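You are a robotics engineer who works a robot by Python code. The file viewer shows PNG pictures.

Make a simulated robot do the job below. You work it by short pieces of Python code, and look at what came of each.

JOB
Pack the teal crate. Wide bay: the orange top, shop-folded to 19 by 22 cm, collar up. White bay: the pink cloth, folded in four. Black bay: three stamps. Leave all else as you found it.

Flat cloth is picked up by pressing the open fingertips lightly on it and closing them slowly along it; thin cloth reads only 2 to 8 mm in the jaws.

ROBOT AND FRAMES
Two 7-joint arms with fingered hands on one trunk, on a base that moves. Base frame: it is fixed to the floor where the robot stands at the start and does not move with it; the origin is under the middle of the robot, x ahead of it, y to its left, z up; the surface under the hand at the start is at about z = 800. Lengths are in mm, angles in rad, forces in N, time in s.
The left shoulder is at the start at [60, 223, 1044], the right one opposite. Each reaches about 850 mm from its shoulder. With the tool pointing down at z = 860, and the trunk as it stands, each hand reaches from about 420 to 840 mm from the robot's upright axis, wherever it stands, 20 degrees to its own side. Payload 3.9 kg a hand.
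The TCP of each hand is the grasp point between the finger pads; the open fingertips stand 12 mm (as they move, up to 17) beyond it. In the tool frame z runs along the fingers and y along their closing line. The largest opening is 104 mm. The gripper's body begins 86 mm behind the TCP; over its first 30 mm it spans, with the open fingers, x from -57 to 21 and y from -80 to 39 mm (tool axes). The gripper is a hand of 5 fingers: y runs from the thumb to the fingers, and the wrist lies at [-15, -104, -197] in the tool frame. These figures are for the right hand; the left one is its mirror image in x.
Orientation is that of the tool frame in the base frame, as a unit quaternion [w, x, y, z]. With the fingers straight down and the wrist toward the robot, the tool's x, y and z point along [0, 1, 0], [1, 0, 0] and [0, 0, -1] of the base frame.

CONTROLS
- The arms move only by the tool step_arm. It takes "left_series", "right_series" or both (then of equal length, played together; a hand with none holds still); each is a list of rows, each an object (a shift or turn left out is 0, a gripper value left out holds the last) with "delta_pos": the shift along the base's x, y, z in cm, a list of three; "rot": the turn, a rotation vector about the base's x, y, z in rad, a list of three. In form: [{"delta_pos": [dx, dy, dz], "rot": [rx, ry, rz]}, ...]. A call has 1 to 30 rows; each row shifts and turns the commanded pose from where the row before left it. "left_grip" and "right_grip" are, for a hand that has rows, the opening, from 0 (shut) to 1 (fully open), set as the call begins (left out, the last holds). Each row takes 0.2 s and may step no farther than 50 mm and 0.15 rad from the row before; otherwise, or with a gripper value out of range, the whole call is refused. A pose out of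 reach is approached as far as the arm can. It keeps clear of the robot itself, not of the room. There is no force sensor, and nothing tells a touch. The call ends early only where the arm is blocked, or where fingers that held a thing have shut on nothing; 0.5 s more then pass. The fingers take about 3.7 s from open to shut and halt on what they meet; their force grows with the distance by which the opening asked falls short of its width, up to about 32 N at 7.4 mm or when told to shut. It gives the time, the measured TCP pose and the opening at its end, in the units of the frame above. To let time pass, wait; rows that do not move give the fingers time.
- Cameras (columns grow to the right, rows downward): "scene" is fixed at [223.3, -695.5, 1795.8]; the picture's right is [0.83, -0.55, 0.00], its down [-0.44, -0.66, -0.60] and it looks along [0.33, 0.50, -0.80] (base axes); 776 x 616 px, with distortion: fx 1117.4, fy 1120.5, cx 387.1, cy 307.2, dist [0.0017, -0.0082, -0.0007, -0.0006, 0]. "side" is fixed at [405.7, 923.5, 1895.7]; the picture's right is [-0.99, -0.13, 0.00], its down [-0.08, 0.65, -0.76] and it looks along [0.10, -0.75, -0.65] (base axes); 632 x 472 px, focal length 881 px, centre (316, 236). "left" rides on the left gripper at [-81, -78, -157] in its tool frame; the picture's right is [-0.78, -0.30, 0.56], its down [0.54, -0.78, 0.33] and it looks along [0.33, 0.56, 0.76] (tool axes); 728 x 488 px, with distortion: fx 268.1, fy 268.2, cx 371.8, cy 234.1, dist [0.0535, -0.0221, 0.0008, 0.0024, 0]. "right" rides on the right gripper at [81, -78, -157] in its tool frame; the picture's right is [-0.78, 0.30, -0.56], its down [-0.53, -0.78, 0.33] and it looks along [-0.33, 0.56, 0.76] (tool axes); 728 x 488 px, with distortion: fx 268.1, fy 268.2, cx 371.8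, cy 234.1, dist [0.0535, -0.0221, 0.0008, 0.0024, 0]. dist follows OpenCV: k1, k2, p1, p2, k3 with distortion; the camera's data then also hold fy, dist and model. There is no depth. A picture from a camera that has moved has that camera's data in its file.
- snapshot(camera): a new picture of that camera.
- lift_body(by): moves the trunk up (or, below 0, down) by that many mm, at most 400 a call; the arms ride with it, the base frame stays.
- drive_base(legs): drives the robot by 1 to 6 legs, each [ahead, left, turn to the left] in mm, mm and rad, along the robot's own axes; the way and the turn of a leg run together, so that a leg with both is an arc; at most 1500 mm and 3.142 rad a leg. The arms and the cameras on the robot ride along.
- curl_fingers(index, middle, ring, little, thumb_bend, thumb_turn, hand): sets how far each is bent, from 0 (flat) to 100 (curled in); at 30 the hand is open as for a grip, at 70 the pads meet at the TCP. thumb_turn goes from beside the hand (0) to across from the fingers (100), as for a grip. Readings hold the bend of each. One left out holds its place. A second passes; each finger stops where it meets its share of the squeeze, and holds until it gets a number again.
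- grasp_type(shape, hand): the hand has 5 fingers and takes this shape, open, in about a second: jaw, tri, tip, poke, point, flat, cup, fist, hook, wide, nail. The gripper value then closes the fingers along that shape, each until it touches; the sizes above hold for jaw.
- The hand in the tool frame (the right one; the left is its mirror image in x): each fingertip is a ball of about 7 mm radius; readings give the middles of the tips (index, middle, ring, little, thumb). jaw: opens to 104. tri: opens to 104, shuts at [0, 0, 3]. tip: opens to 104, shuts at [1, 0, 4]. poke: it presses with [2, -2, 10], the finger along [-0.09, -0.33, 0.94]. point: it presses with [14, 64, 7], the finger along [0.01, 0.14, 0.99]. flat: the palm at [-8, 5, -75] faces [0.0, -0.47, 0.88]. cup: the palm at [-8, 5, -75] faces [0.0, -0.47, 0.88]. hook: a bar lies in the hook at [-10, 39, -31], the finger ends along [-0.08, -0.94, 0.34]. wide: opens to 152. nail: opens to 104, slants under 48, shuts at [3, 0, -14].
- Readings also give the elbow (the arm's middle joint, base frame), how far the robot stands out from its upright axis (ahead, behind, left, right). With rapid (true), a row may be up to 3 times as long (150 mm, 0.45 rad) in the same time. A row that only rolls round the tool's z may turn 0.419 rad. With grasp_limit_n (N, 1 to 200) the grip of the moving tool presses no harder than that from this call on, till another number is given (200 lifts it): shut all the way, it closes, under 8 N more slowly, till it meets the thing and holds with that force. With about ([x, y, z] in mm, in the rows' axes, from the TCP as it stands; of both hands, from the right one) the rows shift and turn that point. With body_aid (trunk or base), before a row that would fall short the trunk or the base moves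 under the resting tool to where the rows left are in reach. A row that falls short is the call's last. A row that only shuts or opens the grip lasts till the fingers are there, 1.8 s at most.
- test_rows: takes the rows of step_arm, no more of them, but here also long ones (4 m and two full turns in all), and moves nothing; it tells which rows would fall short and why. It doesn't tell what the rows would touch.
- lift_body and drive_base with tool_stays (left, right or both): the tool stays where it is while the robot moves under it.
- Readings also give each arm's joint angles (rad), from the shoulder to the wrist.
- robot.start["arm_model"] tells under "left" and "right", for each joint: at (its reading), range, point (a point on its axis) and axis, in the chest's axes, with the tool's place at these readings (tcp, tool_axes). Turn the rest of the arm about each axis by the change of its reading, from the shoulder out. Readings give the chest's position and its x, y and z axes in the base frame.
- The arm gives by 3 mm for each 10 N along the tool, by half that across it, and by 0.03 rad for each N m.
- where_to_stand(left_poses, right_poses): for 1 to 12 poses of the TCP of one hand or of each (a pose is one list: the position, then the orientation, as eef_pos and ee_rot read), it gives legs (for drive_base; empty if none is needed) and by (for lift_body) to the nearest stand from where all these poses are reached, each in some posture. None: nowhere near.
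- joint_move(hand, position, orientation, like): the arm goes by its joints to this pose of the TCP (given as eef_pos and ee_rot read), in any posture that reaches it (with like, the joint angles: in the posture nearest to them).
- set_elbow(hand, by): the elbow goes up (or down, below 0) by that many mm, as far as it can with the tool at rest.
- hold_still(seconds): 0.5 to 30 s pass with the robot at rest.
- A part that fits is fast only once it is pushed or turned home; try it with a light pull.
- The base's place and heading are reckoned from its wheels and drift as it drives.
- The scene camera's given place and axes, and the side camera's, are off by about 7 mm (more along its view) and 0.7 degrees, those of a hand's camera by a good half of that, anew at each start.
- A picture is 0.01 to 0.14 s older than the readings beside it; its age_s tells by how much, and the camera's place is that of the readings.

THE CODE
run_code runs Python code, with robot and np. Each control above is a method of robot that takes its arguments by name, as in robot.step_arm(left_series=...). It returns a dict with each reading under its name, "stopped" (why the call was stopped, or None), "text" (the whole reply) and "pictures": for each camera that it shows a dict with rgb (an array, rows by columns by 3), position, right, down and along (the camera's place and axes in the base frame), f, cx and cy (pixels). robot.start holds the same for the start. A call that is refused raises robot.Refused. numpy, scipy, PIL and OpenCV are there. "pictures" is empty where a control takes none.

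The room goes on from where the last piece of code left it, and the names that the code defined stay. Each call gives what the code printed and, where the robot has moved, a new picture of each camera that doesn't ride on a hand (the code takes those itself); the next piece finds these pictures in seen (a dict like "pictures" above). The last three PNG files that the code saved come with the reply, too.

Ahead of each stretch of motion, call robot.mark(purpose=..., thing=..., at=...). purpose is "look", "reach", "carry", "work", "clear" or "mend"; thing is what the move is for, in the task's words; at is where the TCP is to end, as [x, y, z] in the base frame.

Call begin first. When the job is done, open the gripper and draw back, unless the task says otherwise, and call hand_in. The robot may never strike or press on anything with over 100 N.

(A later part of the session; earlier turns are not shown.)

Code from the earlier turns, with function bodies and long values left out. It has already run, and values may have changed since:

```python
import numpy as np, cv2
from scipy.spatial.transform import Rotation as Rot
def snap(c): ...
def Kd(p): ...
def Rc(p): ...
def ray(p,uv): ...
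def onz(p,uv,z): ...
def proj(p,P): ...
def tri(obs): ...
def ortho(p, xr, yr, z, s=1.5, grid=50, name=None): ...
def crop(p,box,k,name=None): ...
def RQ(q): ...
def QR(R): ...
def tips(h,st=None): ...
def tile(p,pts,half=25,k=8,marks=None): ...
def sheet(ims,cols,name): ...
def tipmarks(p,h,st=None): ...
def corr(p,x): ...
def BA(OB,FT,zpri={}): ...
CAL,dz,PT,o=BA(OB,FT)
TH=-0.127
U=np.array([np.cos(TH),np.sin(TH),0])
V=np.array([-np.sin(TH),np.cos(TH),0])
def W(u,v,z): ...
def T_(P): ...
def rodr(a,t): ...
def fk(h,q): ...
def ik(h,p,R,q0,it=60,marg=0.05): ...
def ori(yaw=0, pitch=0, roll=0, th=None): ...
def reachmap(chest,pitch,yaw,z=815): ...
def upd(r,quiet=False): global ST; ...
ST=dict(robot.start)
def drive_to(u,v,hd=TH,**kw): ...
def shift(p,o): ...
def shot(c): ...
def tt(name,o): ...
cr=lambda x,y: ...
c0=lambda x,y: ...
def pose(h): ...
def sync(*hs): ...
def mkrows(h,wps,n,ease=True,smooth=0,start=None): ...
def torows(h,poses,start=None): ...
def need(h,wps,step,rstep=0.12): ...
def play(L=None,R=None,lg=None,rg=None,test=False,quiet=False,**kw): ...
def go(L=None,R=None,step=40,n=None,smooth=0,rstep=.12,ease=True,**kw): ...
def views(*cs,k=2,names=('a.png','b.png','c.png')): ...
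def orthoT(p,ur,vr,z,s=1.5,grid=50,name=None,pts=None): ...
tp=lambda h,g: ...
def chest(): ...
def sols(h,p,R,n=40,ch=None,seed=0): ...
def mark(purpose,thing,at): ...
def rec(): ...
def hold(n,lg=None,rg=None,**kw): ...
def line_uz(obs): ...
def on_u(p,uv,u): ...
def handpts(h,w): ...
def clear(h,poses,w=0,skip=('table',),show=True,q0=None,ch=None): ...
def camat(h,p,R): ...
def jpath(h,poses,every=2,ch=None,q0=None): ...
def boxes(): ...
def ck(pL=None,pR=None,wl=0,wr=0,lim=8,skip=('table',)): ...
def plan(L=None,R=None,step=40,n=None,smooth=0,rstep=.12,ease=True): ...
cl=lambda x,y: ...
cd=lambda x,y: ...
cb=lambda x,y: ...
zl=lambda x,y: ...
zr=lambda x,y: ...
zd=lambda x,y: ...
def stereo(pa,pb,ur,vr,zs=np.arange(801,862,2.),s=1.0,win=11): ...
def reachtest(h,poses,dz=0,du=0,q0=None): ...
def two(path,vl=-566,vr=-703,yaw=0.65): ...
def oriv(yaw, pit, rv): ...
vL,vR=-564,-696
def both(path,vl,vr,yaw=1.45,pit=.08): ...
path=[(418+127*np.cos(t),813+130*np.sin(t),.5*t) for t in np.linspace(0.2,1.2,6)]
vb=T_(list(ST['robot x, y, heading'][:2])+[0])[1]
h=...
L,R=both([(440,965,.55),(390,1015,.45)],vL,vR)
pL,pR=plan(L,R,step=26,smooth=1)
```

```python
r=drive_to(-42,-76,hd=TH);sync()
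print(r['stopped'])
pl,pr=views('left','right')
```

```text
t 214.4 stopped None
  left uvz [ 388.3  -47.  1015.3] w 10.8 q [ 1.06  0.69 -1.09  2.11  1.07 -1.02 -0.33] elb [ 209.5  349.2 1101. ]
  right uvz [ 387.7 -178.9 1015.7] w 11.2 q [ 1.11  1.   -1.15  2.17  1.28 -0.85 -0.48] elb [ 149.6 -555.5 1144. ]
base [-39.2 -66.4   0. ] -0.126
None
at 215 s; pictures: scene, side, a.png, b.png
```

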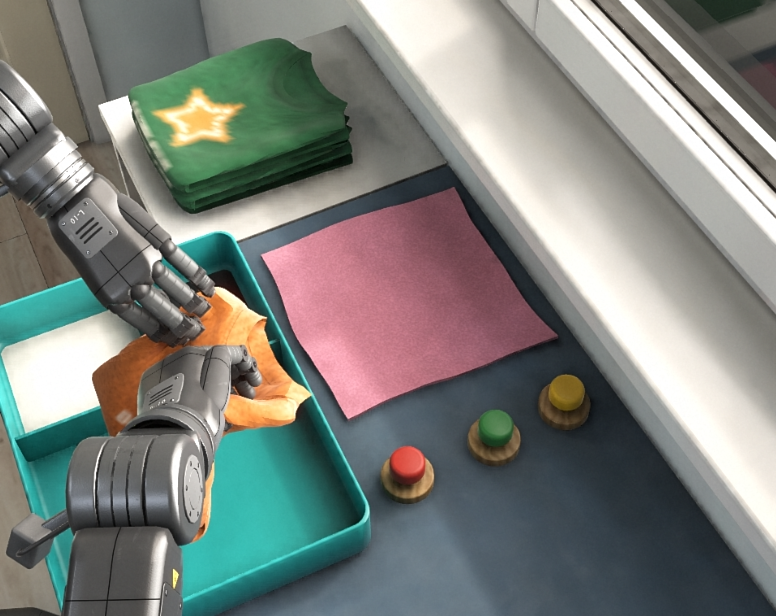

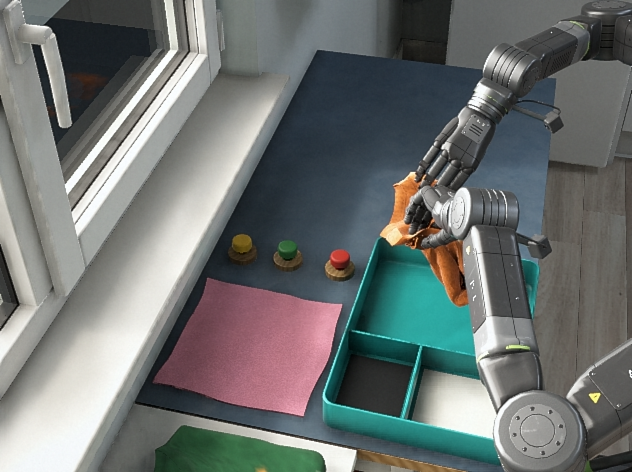

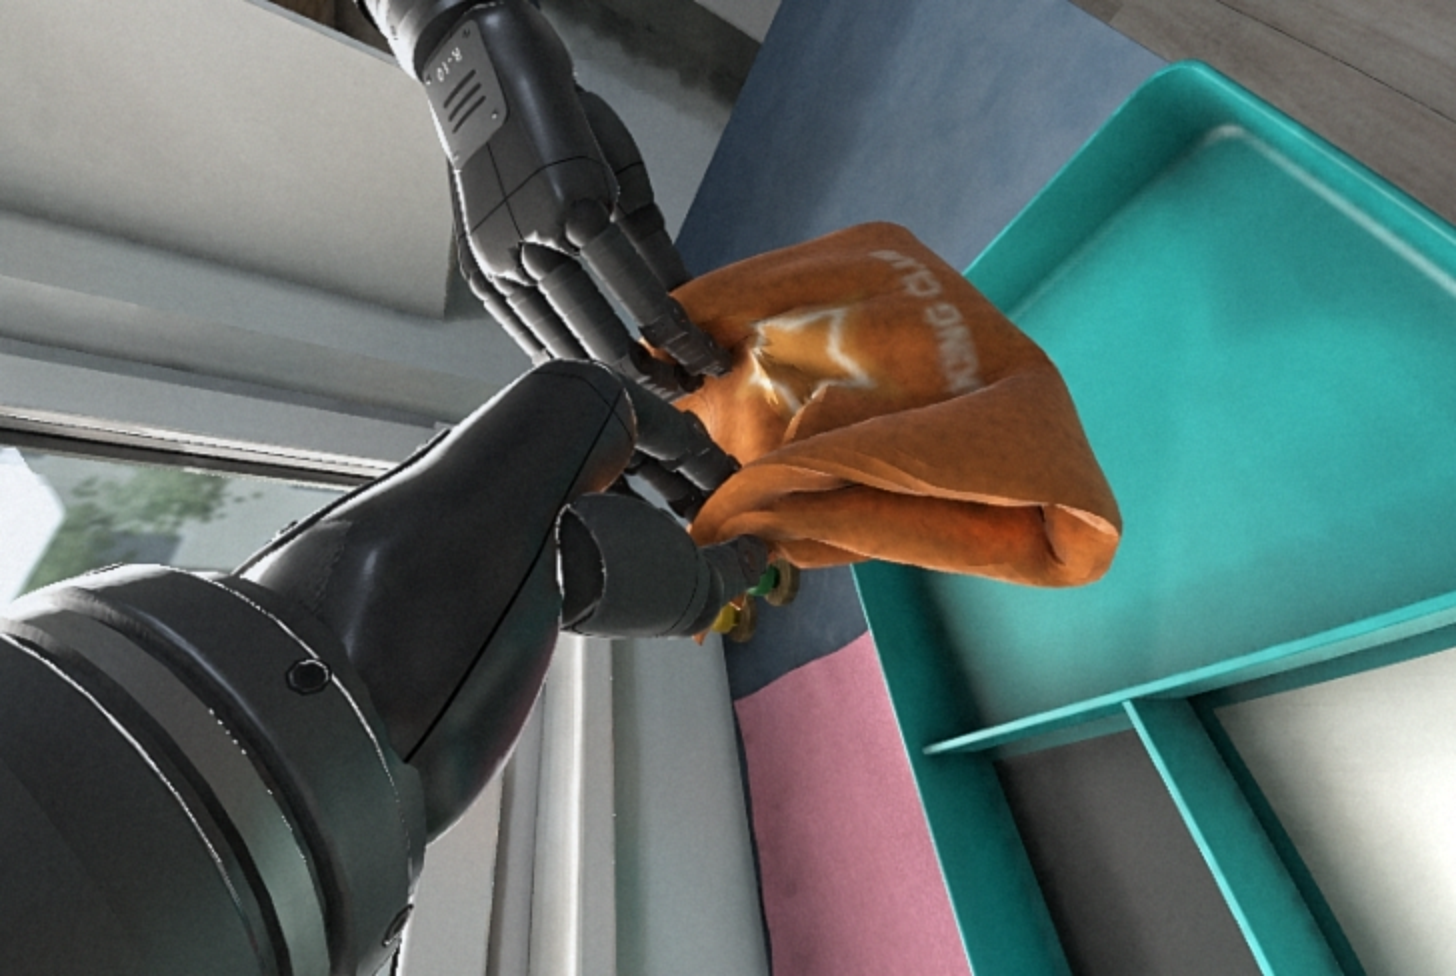

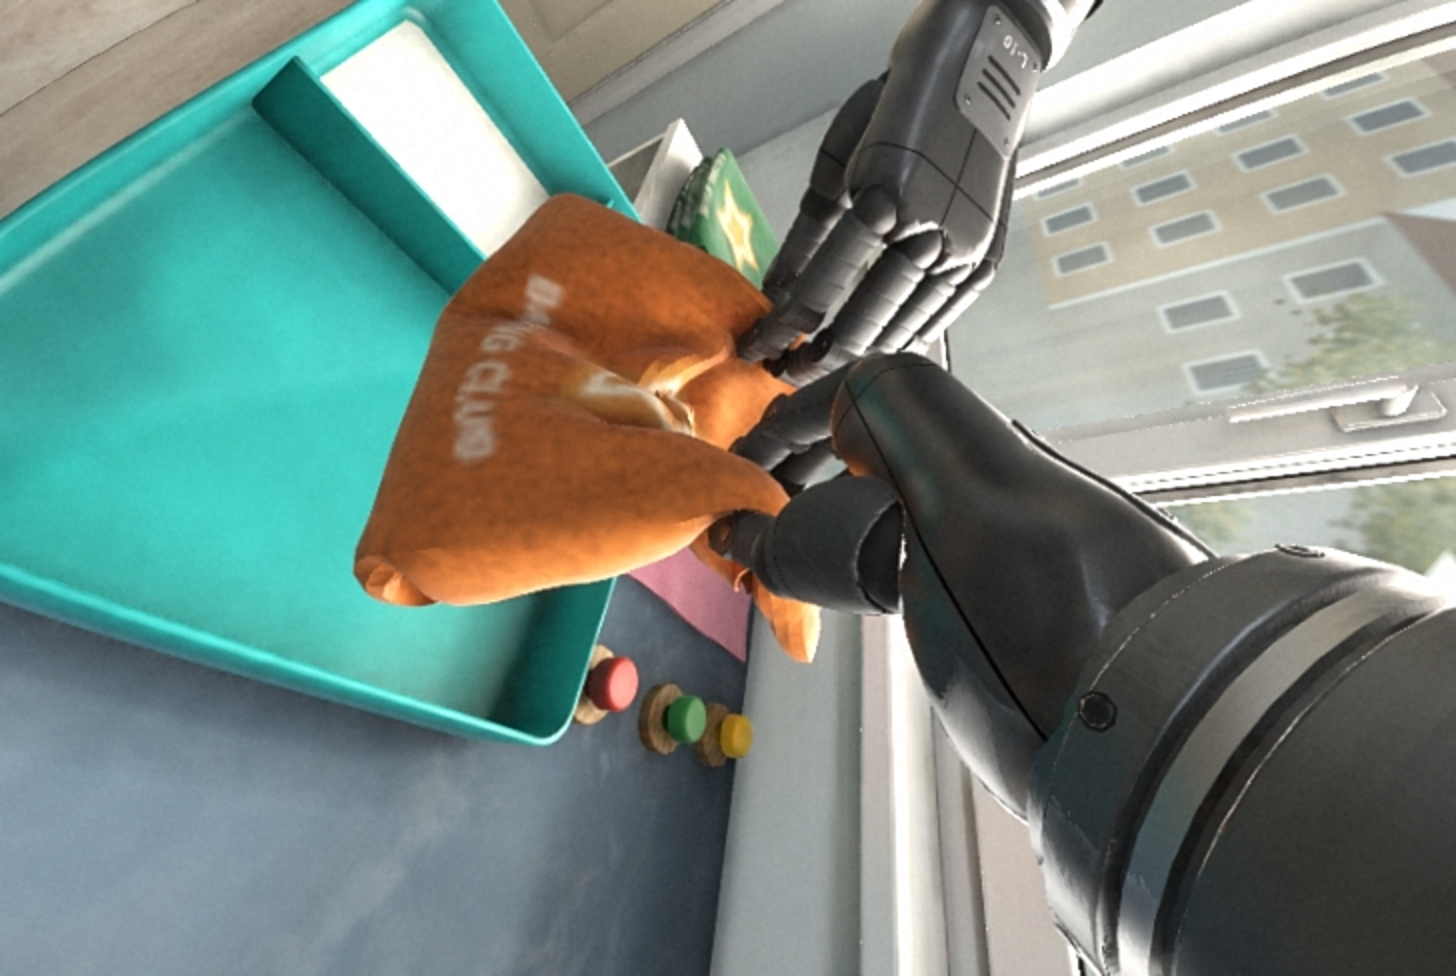

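```python
obs=[('divF',pl,(925,750)),('divX',pl,(1126,702)),('divN',pr,(298,58)),('red',pr,(621,684)),('grn',pr,(692,720)),('yel',pr,(742,737)),('pFR',pl,(734,701)),('pFR',pr,(745,660))]
for k,p,xy in obs:
    P=PT[k];q=onz(p,h(*xy) if callable(h) else (xy[0]/2,xy[1]/2),P[2]);print(k,T_(q),T_(q-P))
a=orthoT(pl,(170,560),(-280,200),850,s=1.8);b=orthoT(pr,(170,560),(-280,200),850,s=1.8);sheet([a,b],2,'a.png')
for nm,a_,b_ in [('foldL',(1110,545),(560,195)),('foldR',(885,223),(360,575))]:
    tt(nm,[(pl,(a_[0]/2,a_[1]/2)),(pr,(b_[0]/2,b_[1]/2))])
```

```text
divF [497.3   1.5 848. ] [ 8.  -5.5  0. ]
divX [380.1   7.7 847.3] [ 7.8 -2.7  0. ]
divN [217.4  10.4 847.5] [ 6.  -2.7  0. ]
red [ 549.6 -183.5  837.5] [-0.1 -7.7  0. ]
grn [ 642.4 -187.   838.3] [-4.9 -9.1  0. ]
yel [ 729.4 -183.   837. ] [ -3.3 -10.5   0. ]
pFR [ 785.3 -104.   803.7] [10.8 -8.2  0. ]
pFR [ 772.4 -100.5  803.7] [-2.1 -4.7  0. ]
foldL uvz [311.7 -19.4 940.2] [1.7, 1.7]
foldR uvz [ 320.3 -211.   938.1] [1.7, 1.7]
at 215 s; pictures: a.png
```

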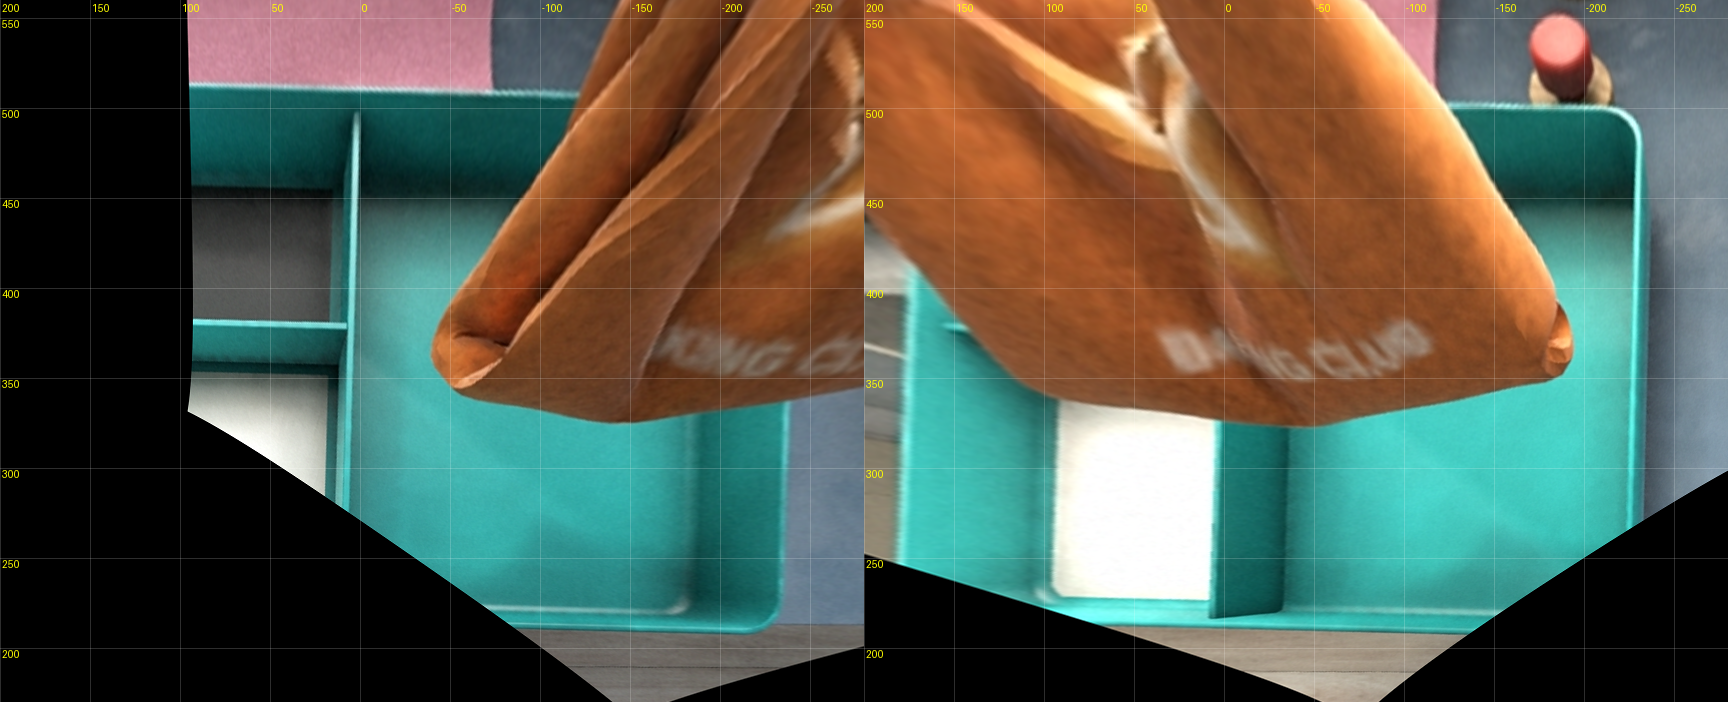

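```python
OFF=5*U-4*V
THc=-0.145
def boxes():
    o=T_(OFF);d=o[1];e=o[0]
    B={'shelf':([511,-1077,1145],[800,-585,2000]),'sill':([738,-532,945],[900,613,982]),'wall':([787,-2000,0],[1200,1000,3000]),
       'cN':([200,-232,790],[211,182,856]),'cF':([489,-232,790],[500,182,856]),'cR':([200,-232,790],[500,-222,856]),'cL':([200,168,790],[500,180,856]),
       'dv':([208,7,790],[490,13,849]),'dv2':([370,10,790],[377,170,849]),'table':([200,-955,760],[790,198,800])}
    return {k:(np.array(a,float)+[e,d,0],np.array(b,float)+[e,d,0]) for k,(a,b) in B.items()}
def oc(yaw,pit=0,rv=0): return Rot.from_rotvec([0,0,THc-TH])*oriv(yaw,pit,rv)
vL,vR=-44,-176
def both(path,vl,vr,yaw=1.45,pit=.08):
    return [(W(u+1.2,vl,z-1.4),oc(-yaw,pit,r)) for u,z,r in path],[(W(u-1.2,vr,z),oc(yaw,pit,r)) for u,z,r in path]
mark('carry','orange top',W(368,vR,824))
L,R=both([(362,950,.36),(360,895,.25),(365,858,.12),(370,836,0.03)],vL,vR)
pL,pR=plan(L,R,step=24,smooth=1)
print(len(pL))
if ck(pL,pR,15,15,lim=2):
    play(pL,pR)
    pl,pr=views('left','right')
```

```text
9
left clear {'cN': (110, 8, 21), 'cF': (66, 8, 0), 'dv': (9, 8, 17), 'dv2': (12, 8, 17)} ikerr 0.4 jmarg 0.4
right clear {'cN': (110, 8, 21), 'cF': (68, 8, 0), 'cR': (7, 8, 17)} ikerr 0.3 jmarg 0.35
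t 218.2 stopped None
  left uvz [371.4 -43.8 833.9] w 10.8 q [ 0.85  0.59 -1.22  1.69  1.34 -0.9  -0.61] elb [ 189.7  322.6 1042. ]
  right uvz [ 368.8 -175.9  835.9] w 11.2 q [ 0.89  0.82 -1.28  1.75  1.54 -0.82 -0.76] elb [ 159.8 -516.9 1078. ]
at 220 s; pictures: scene, side, a.png, b.png
```

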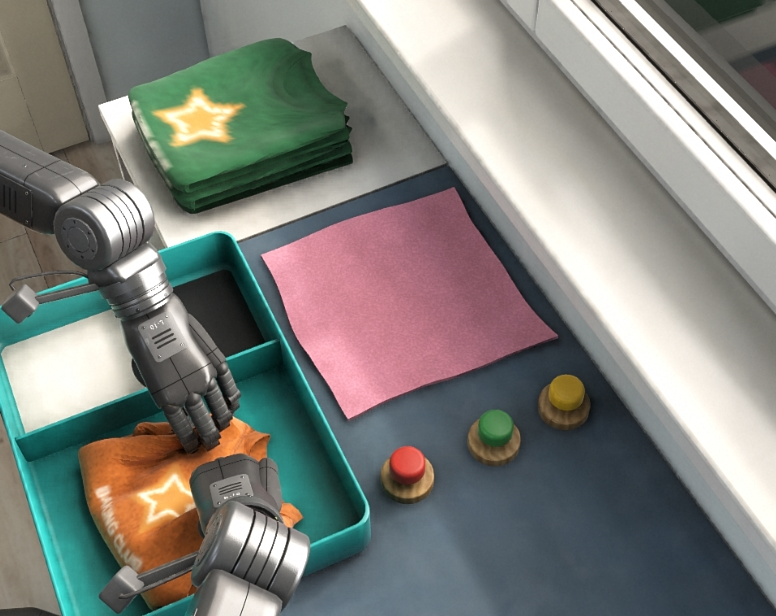

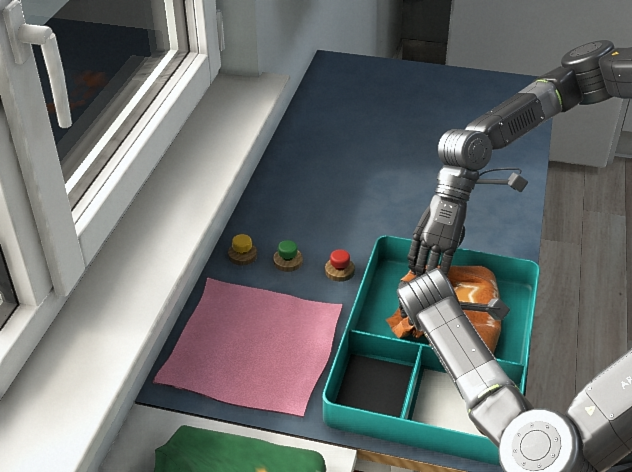

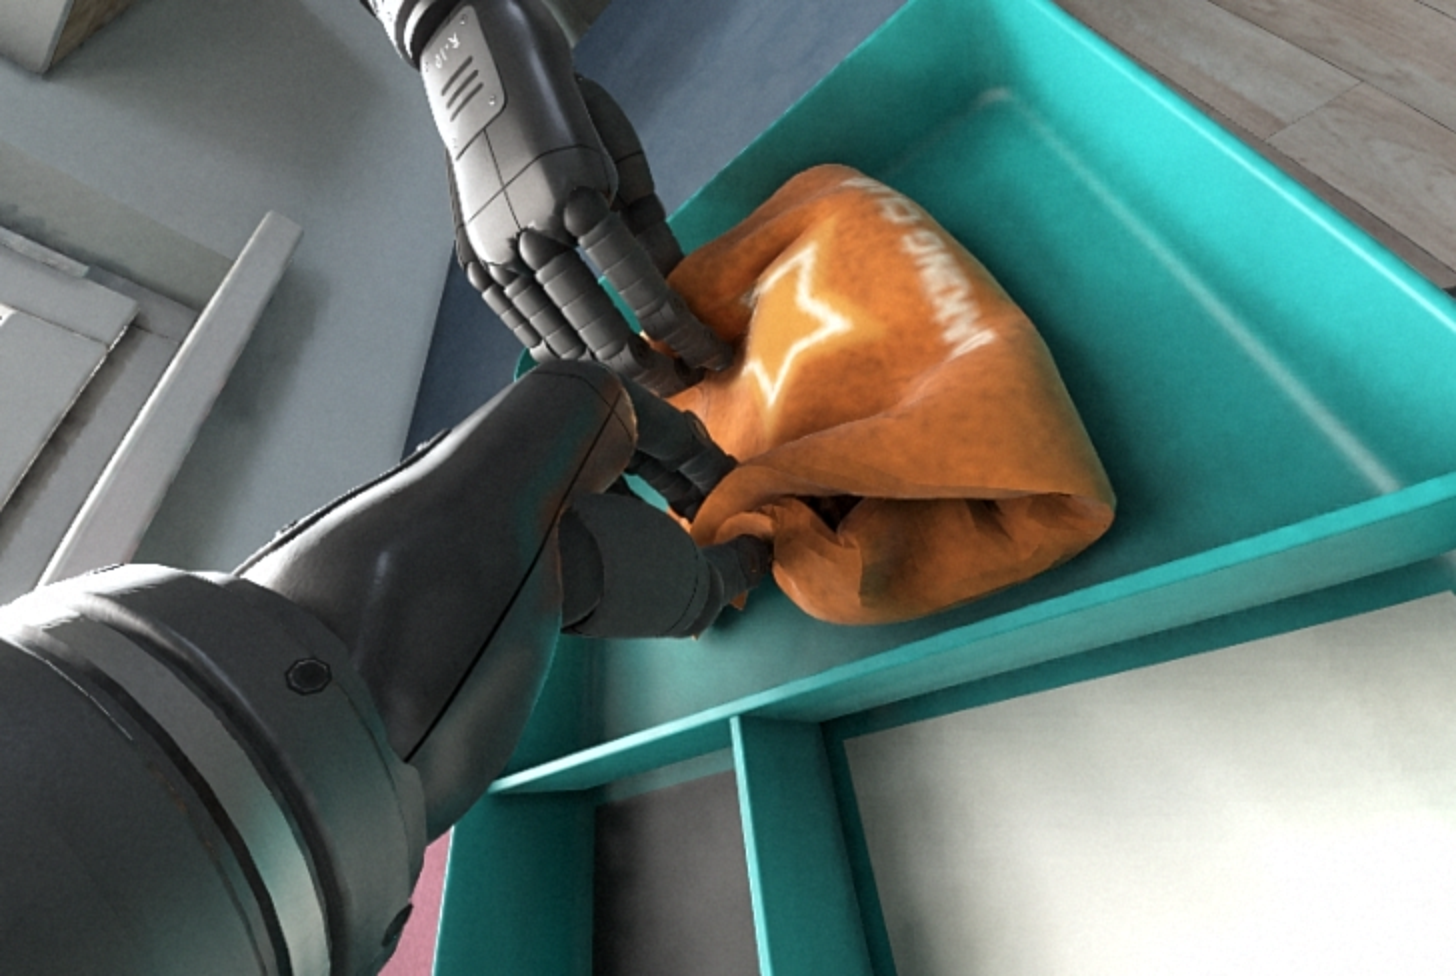

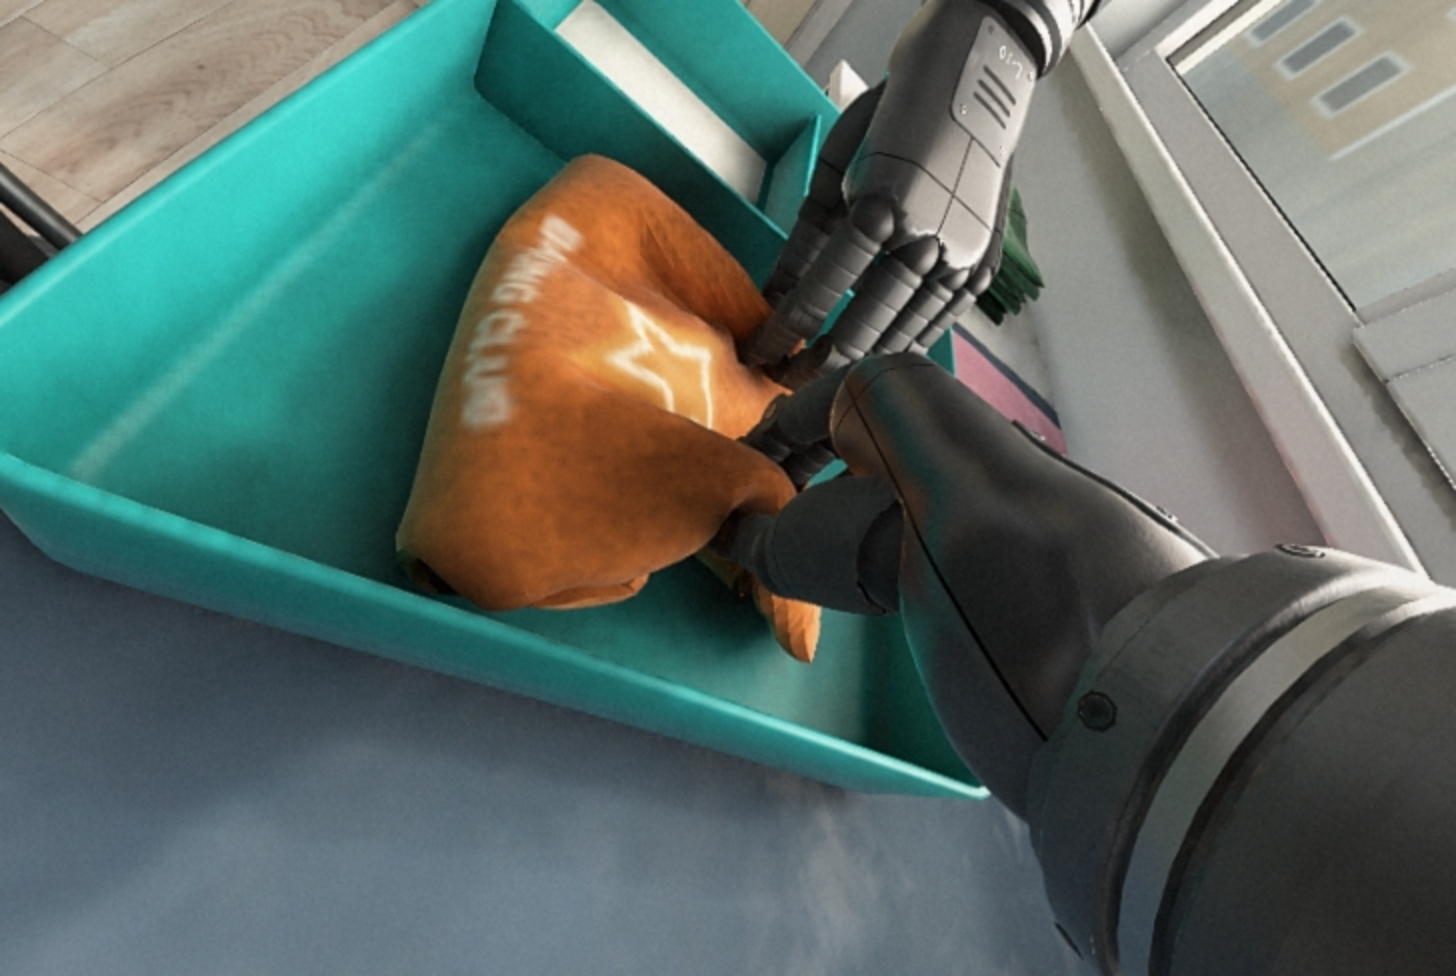

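```python
ps=shot('scene');pd=shot('side')
a=orthoT(pl,(190,520),(-250,30),820,s=2.2);b=orthoT(pr,(190,520),(-250,30),820,s=2.2);c_=orthoT(ps,(190,520),(-250,30),820,s=2.2)
sheet([a,b,c_],3,'a.png')
crop(pd,(370,230,550,400),6,'b.png')
print(T_(pl['position']),T_(pr['position']))
for nm,a_,b_ in [('foldL',(1110,505),(585,158)),('foldR',(835,165),(400,545)),('starL',(772,400),(633,305)),('starBL',(850,327),(607,357))]:
    tt(nm,[(pl,(a_[0]/2,a_[1]/2)),(pr,(b_[0]/2,b_[1]/2))])
```

```text
[278.4  39.6 981.1] [ 278.6 -256.5  985.5]
foldL uvz [269.3 -16.5 825.4] [0.7, 0.7]
foldR uvz [ 282.6 -207.8  832.7] [3.5, 3.5]
starL uvz [324.9 -91.3 842.5] [16.3, 16.3]
starBL uvz [ 308.7 -116.9  830. ] [0.3, 0.3]
at 220 s; pictures: a.png, b.png
```

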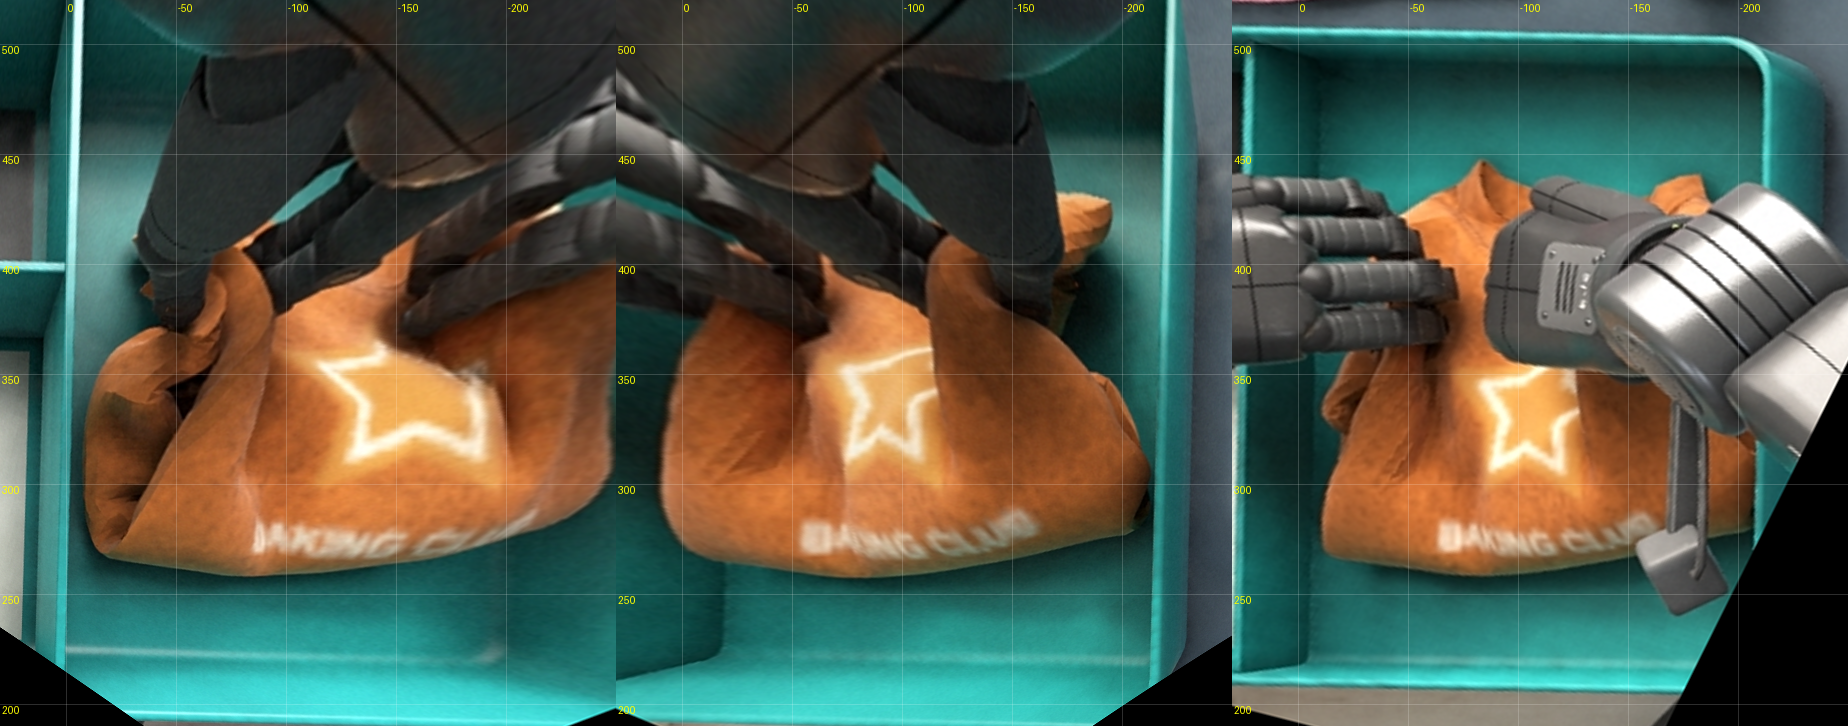

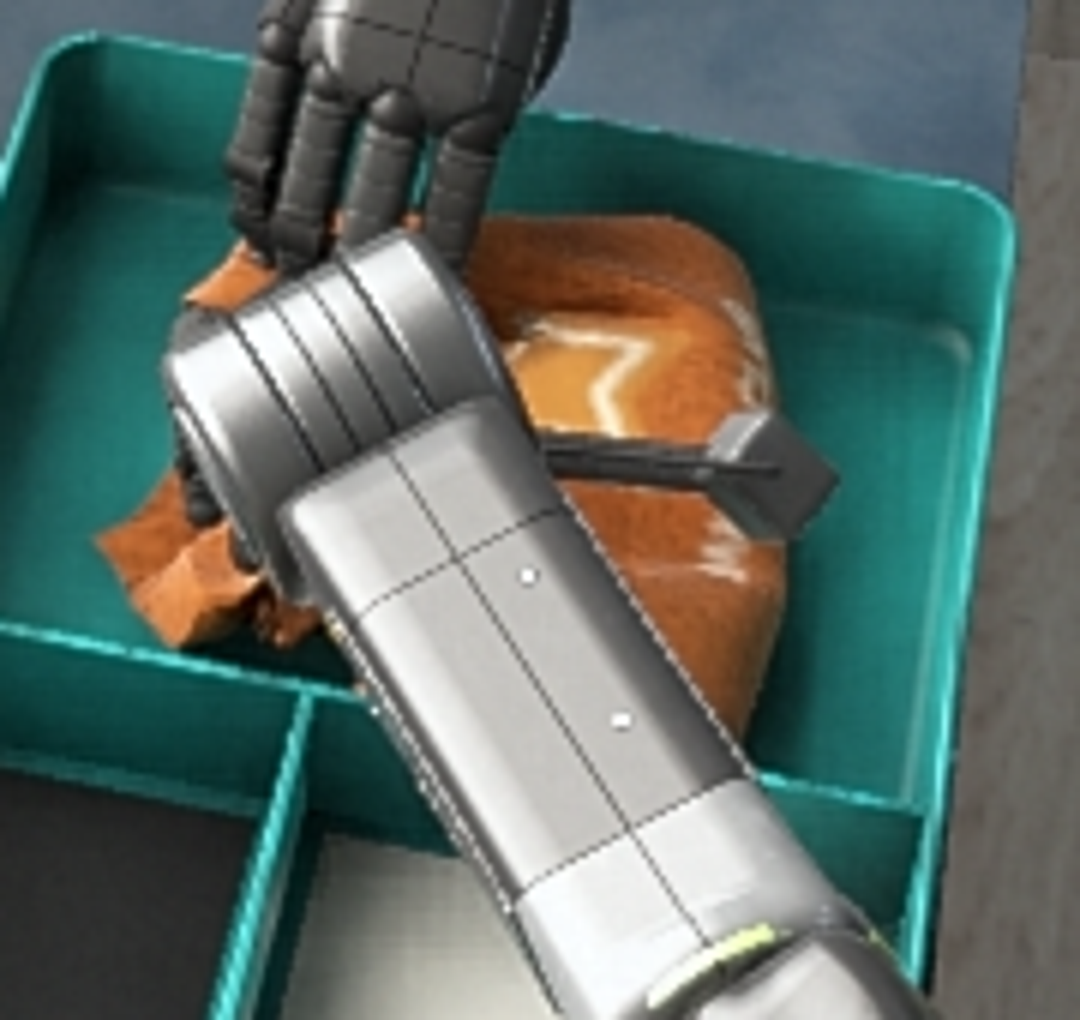

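```python
mark('mend','orange top (lay it flat)',W(377,vR,826))
L,R=both([(372,875,.2),(358,920,.38),(335,940,.45),(312,928,.45)],vL,vR)
pL,pR=plan(L,R,step=22,smooth=1)
print(len(pL))
if ck(pL,pR,15,15,lim=2):
    play(pL,pR)
    pl,pr=views('left','right')
    pd=shot('side');crop(pd,(370,190,570,390),5,'c.png')
```

```text
8
left clear {'cN': (105, 7, 11), 'cF': (71, 0, 3), 'dv': (18, 0, 17), 'dv2': (21, 0, 17)} ikerr 0.5 jmarg 0.23
right clear {'cN': (105, 7, 11), 'cF': (73, 0, 3), 'cR': (15, 0, 17)} ikerr 0.5 jmarg 0.17
t 222.8 stopped None
  left uvz [313.2 -44.1 925.8] w 10.8 q [ 0.76  0.75 -1.17  2.28  0.71 -0.94 -0.22] elb [ 152.8  366.3 1046. ]
  right uvz [ 310.5 -175.8  927.7] w 11.2 q [ 0.81  1.08 -1.22  2.35  0.85 -0.71 -0.3 ] elb [ 101.  -569.8 1109. ]
at 224 s; pictures: scene, side, a.png, b.png, c.png
```

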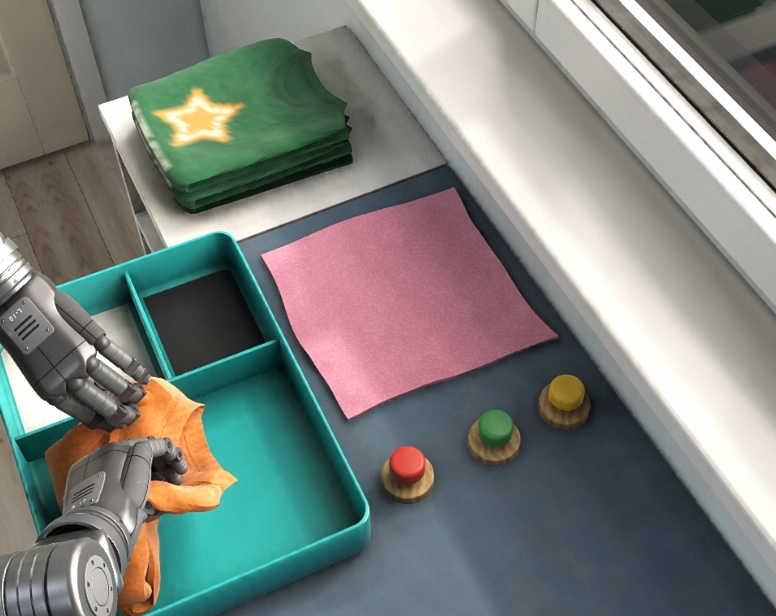

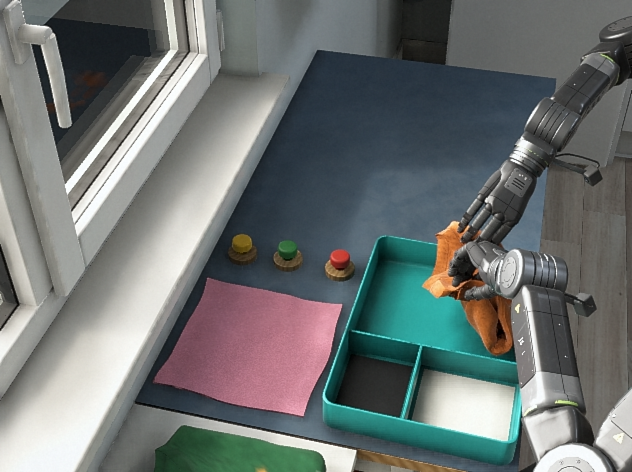

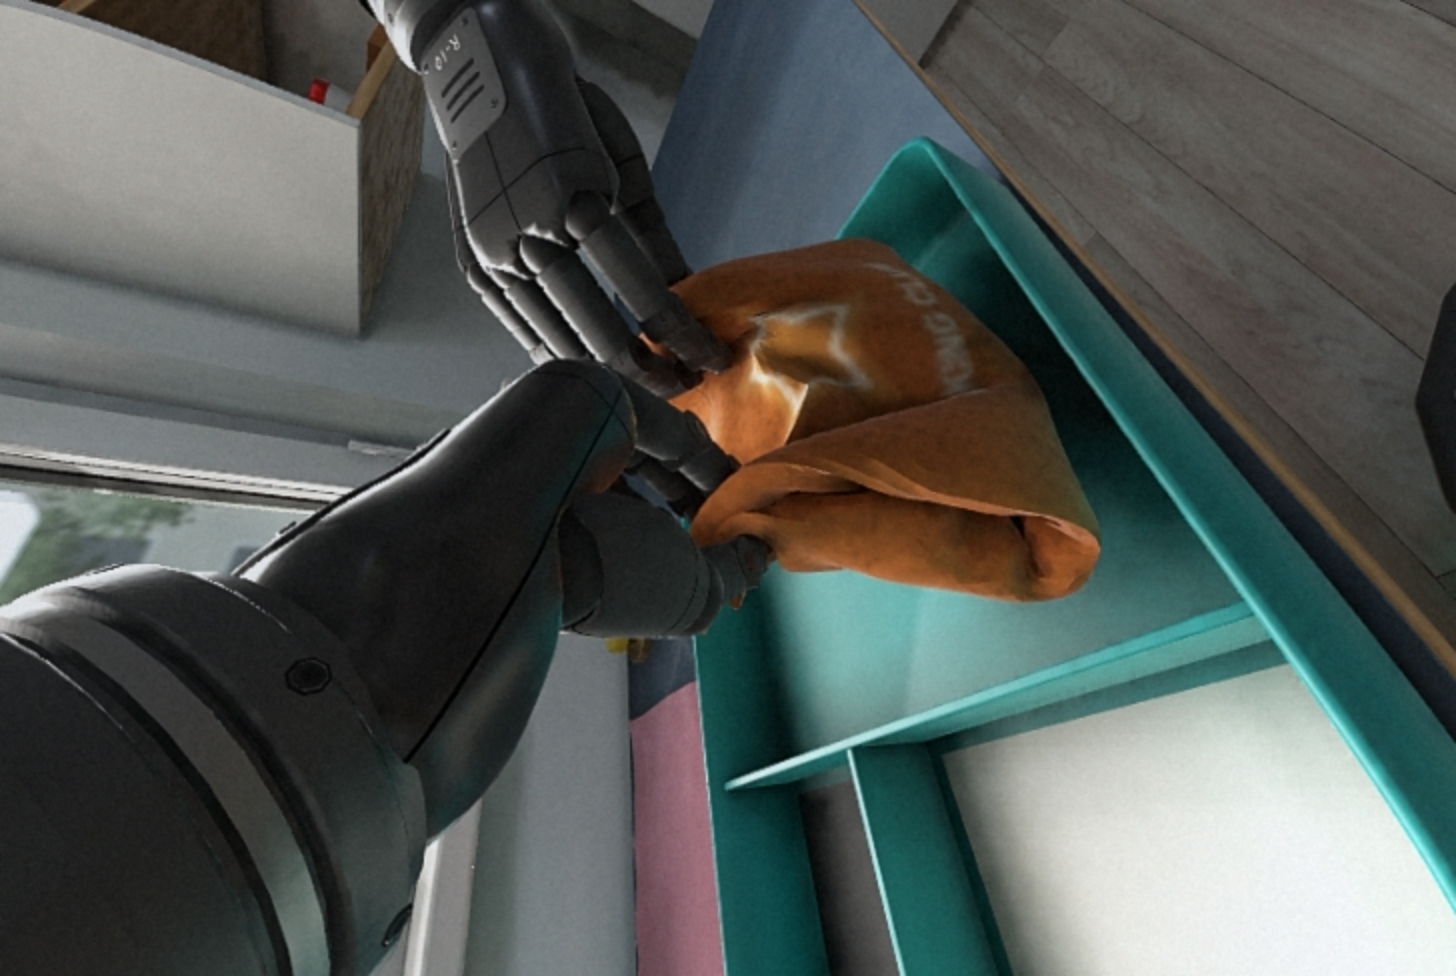

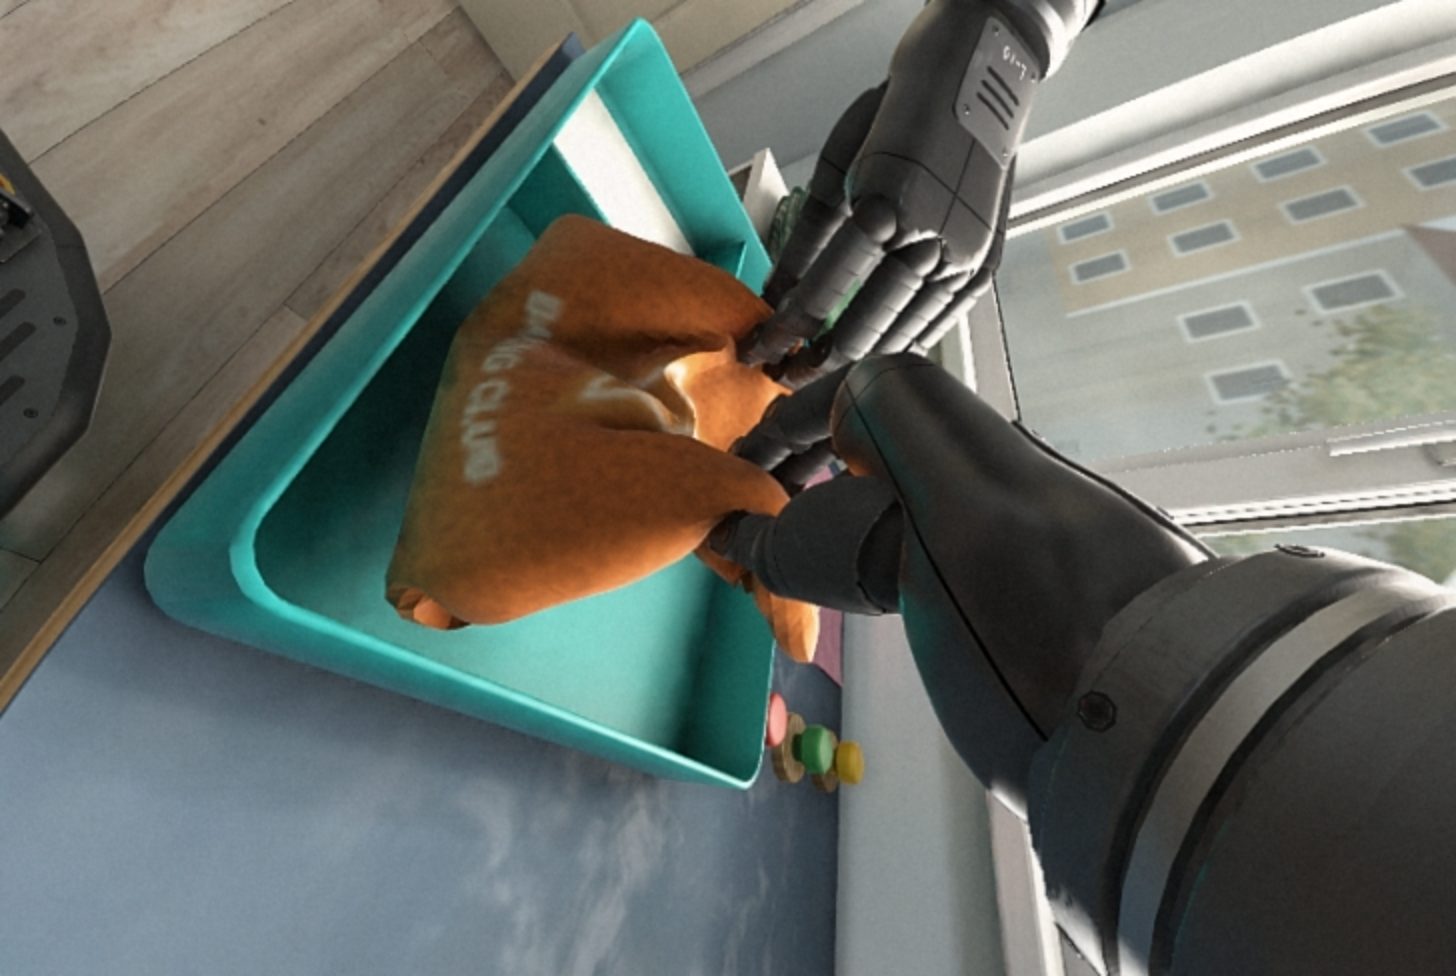

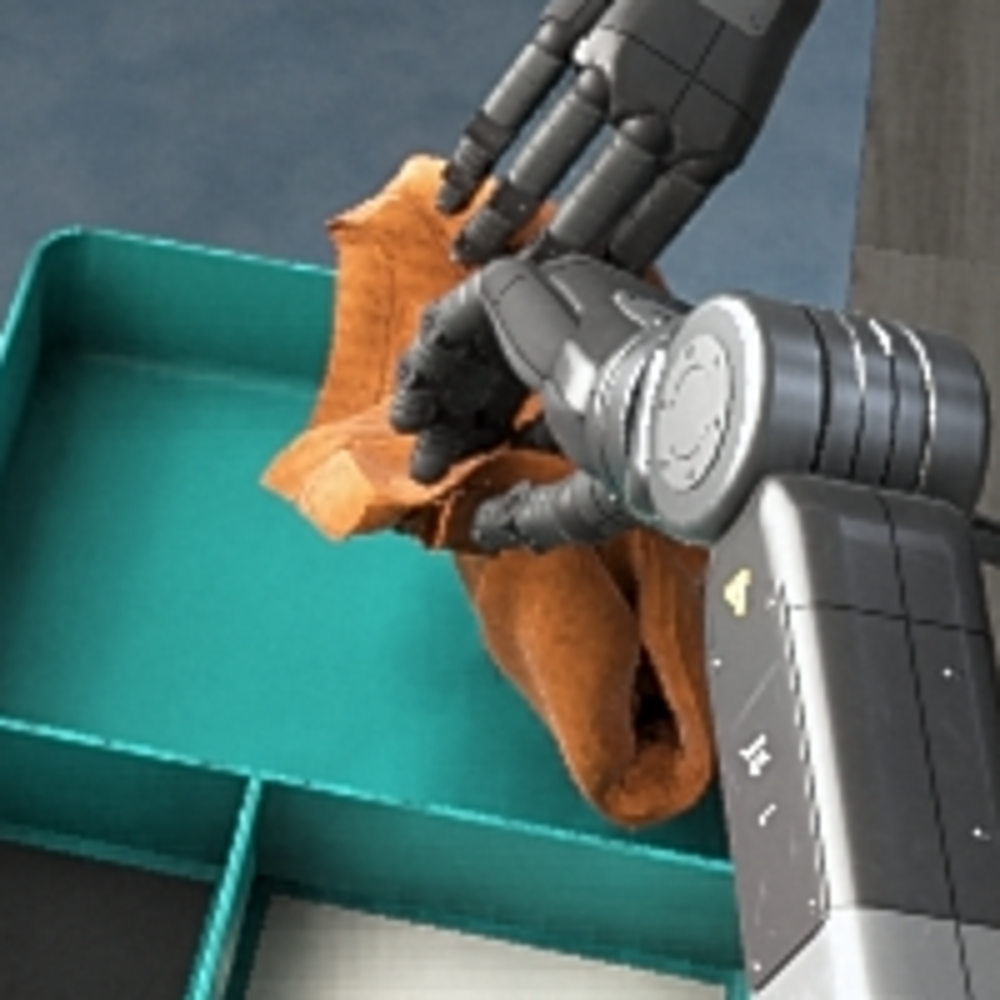

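```python
L,R=both([(306,916,.45),(328,904,.37),(351,883,.27),(368,857,.14),(380,826,0.0)],vL,vR)
pL,pR=plan(L,R,step=16,smooth=1)
print(len(pL))
if ck(pL,pR,15,15,lim=-1):
    play(pL,pR)
    pl,pr=views('left','right')
    ps=shot('scene')
    a=orthoT(pl,(190,520),(-250,30),820,s=2.2);b=orthoT(pr,(190,520),(-250,30),820,s=2.2);c_=orthoT(ps,(190,520),(-250,30),820,s=2.2)
    sheet([a,b,c_],3,'c.png')
```

```text
10
left clear {'cN': (98, 1, 11), 'cF': (52, 9, 0), 'cL': (119, 9, 22), 'dv': (2, 9, 17), 'dv2': (5, 9, 17)} ikerr 0.3 jmarg 0.24
right clear {'cN': (98, 1, 11), 'cF': (54, 9, 0), 'cR': (3, 9, 17)} ikerr 0.5 jmarg 0.19
t 226.5 stopped None
  left uvz [381.8 -44.1 824.7] w 10.8 q [ 0.88  0.56 -1.25  1.6   1.42 -0.89 -0.67] elb [ 197.7  314.6 1045. ]
  right uvz [ 378.5 -175.6  826.4] w 11.2 q [ 0.92  0.79 -1.32  1.67  1.61 -0.81 -0.82] elb [ 169.9 -509.6 1080. ]
at 230 s; pictures: scene, side, a.png, b.png, c.png
```

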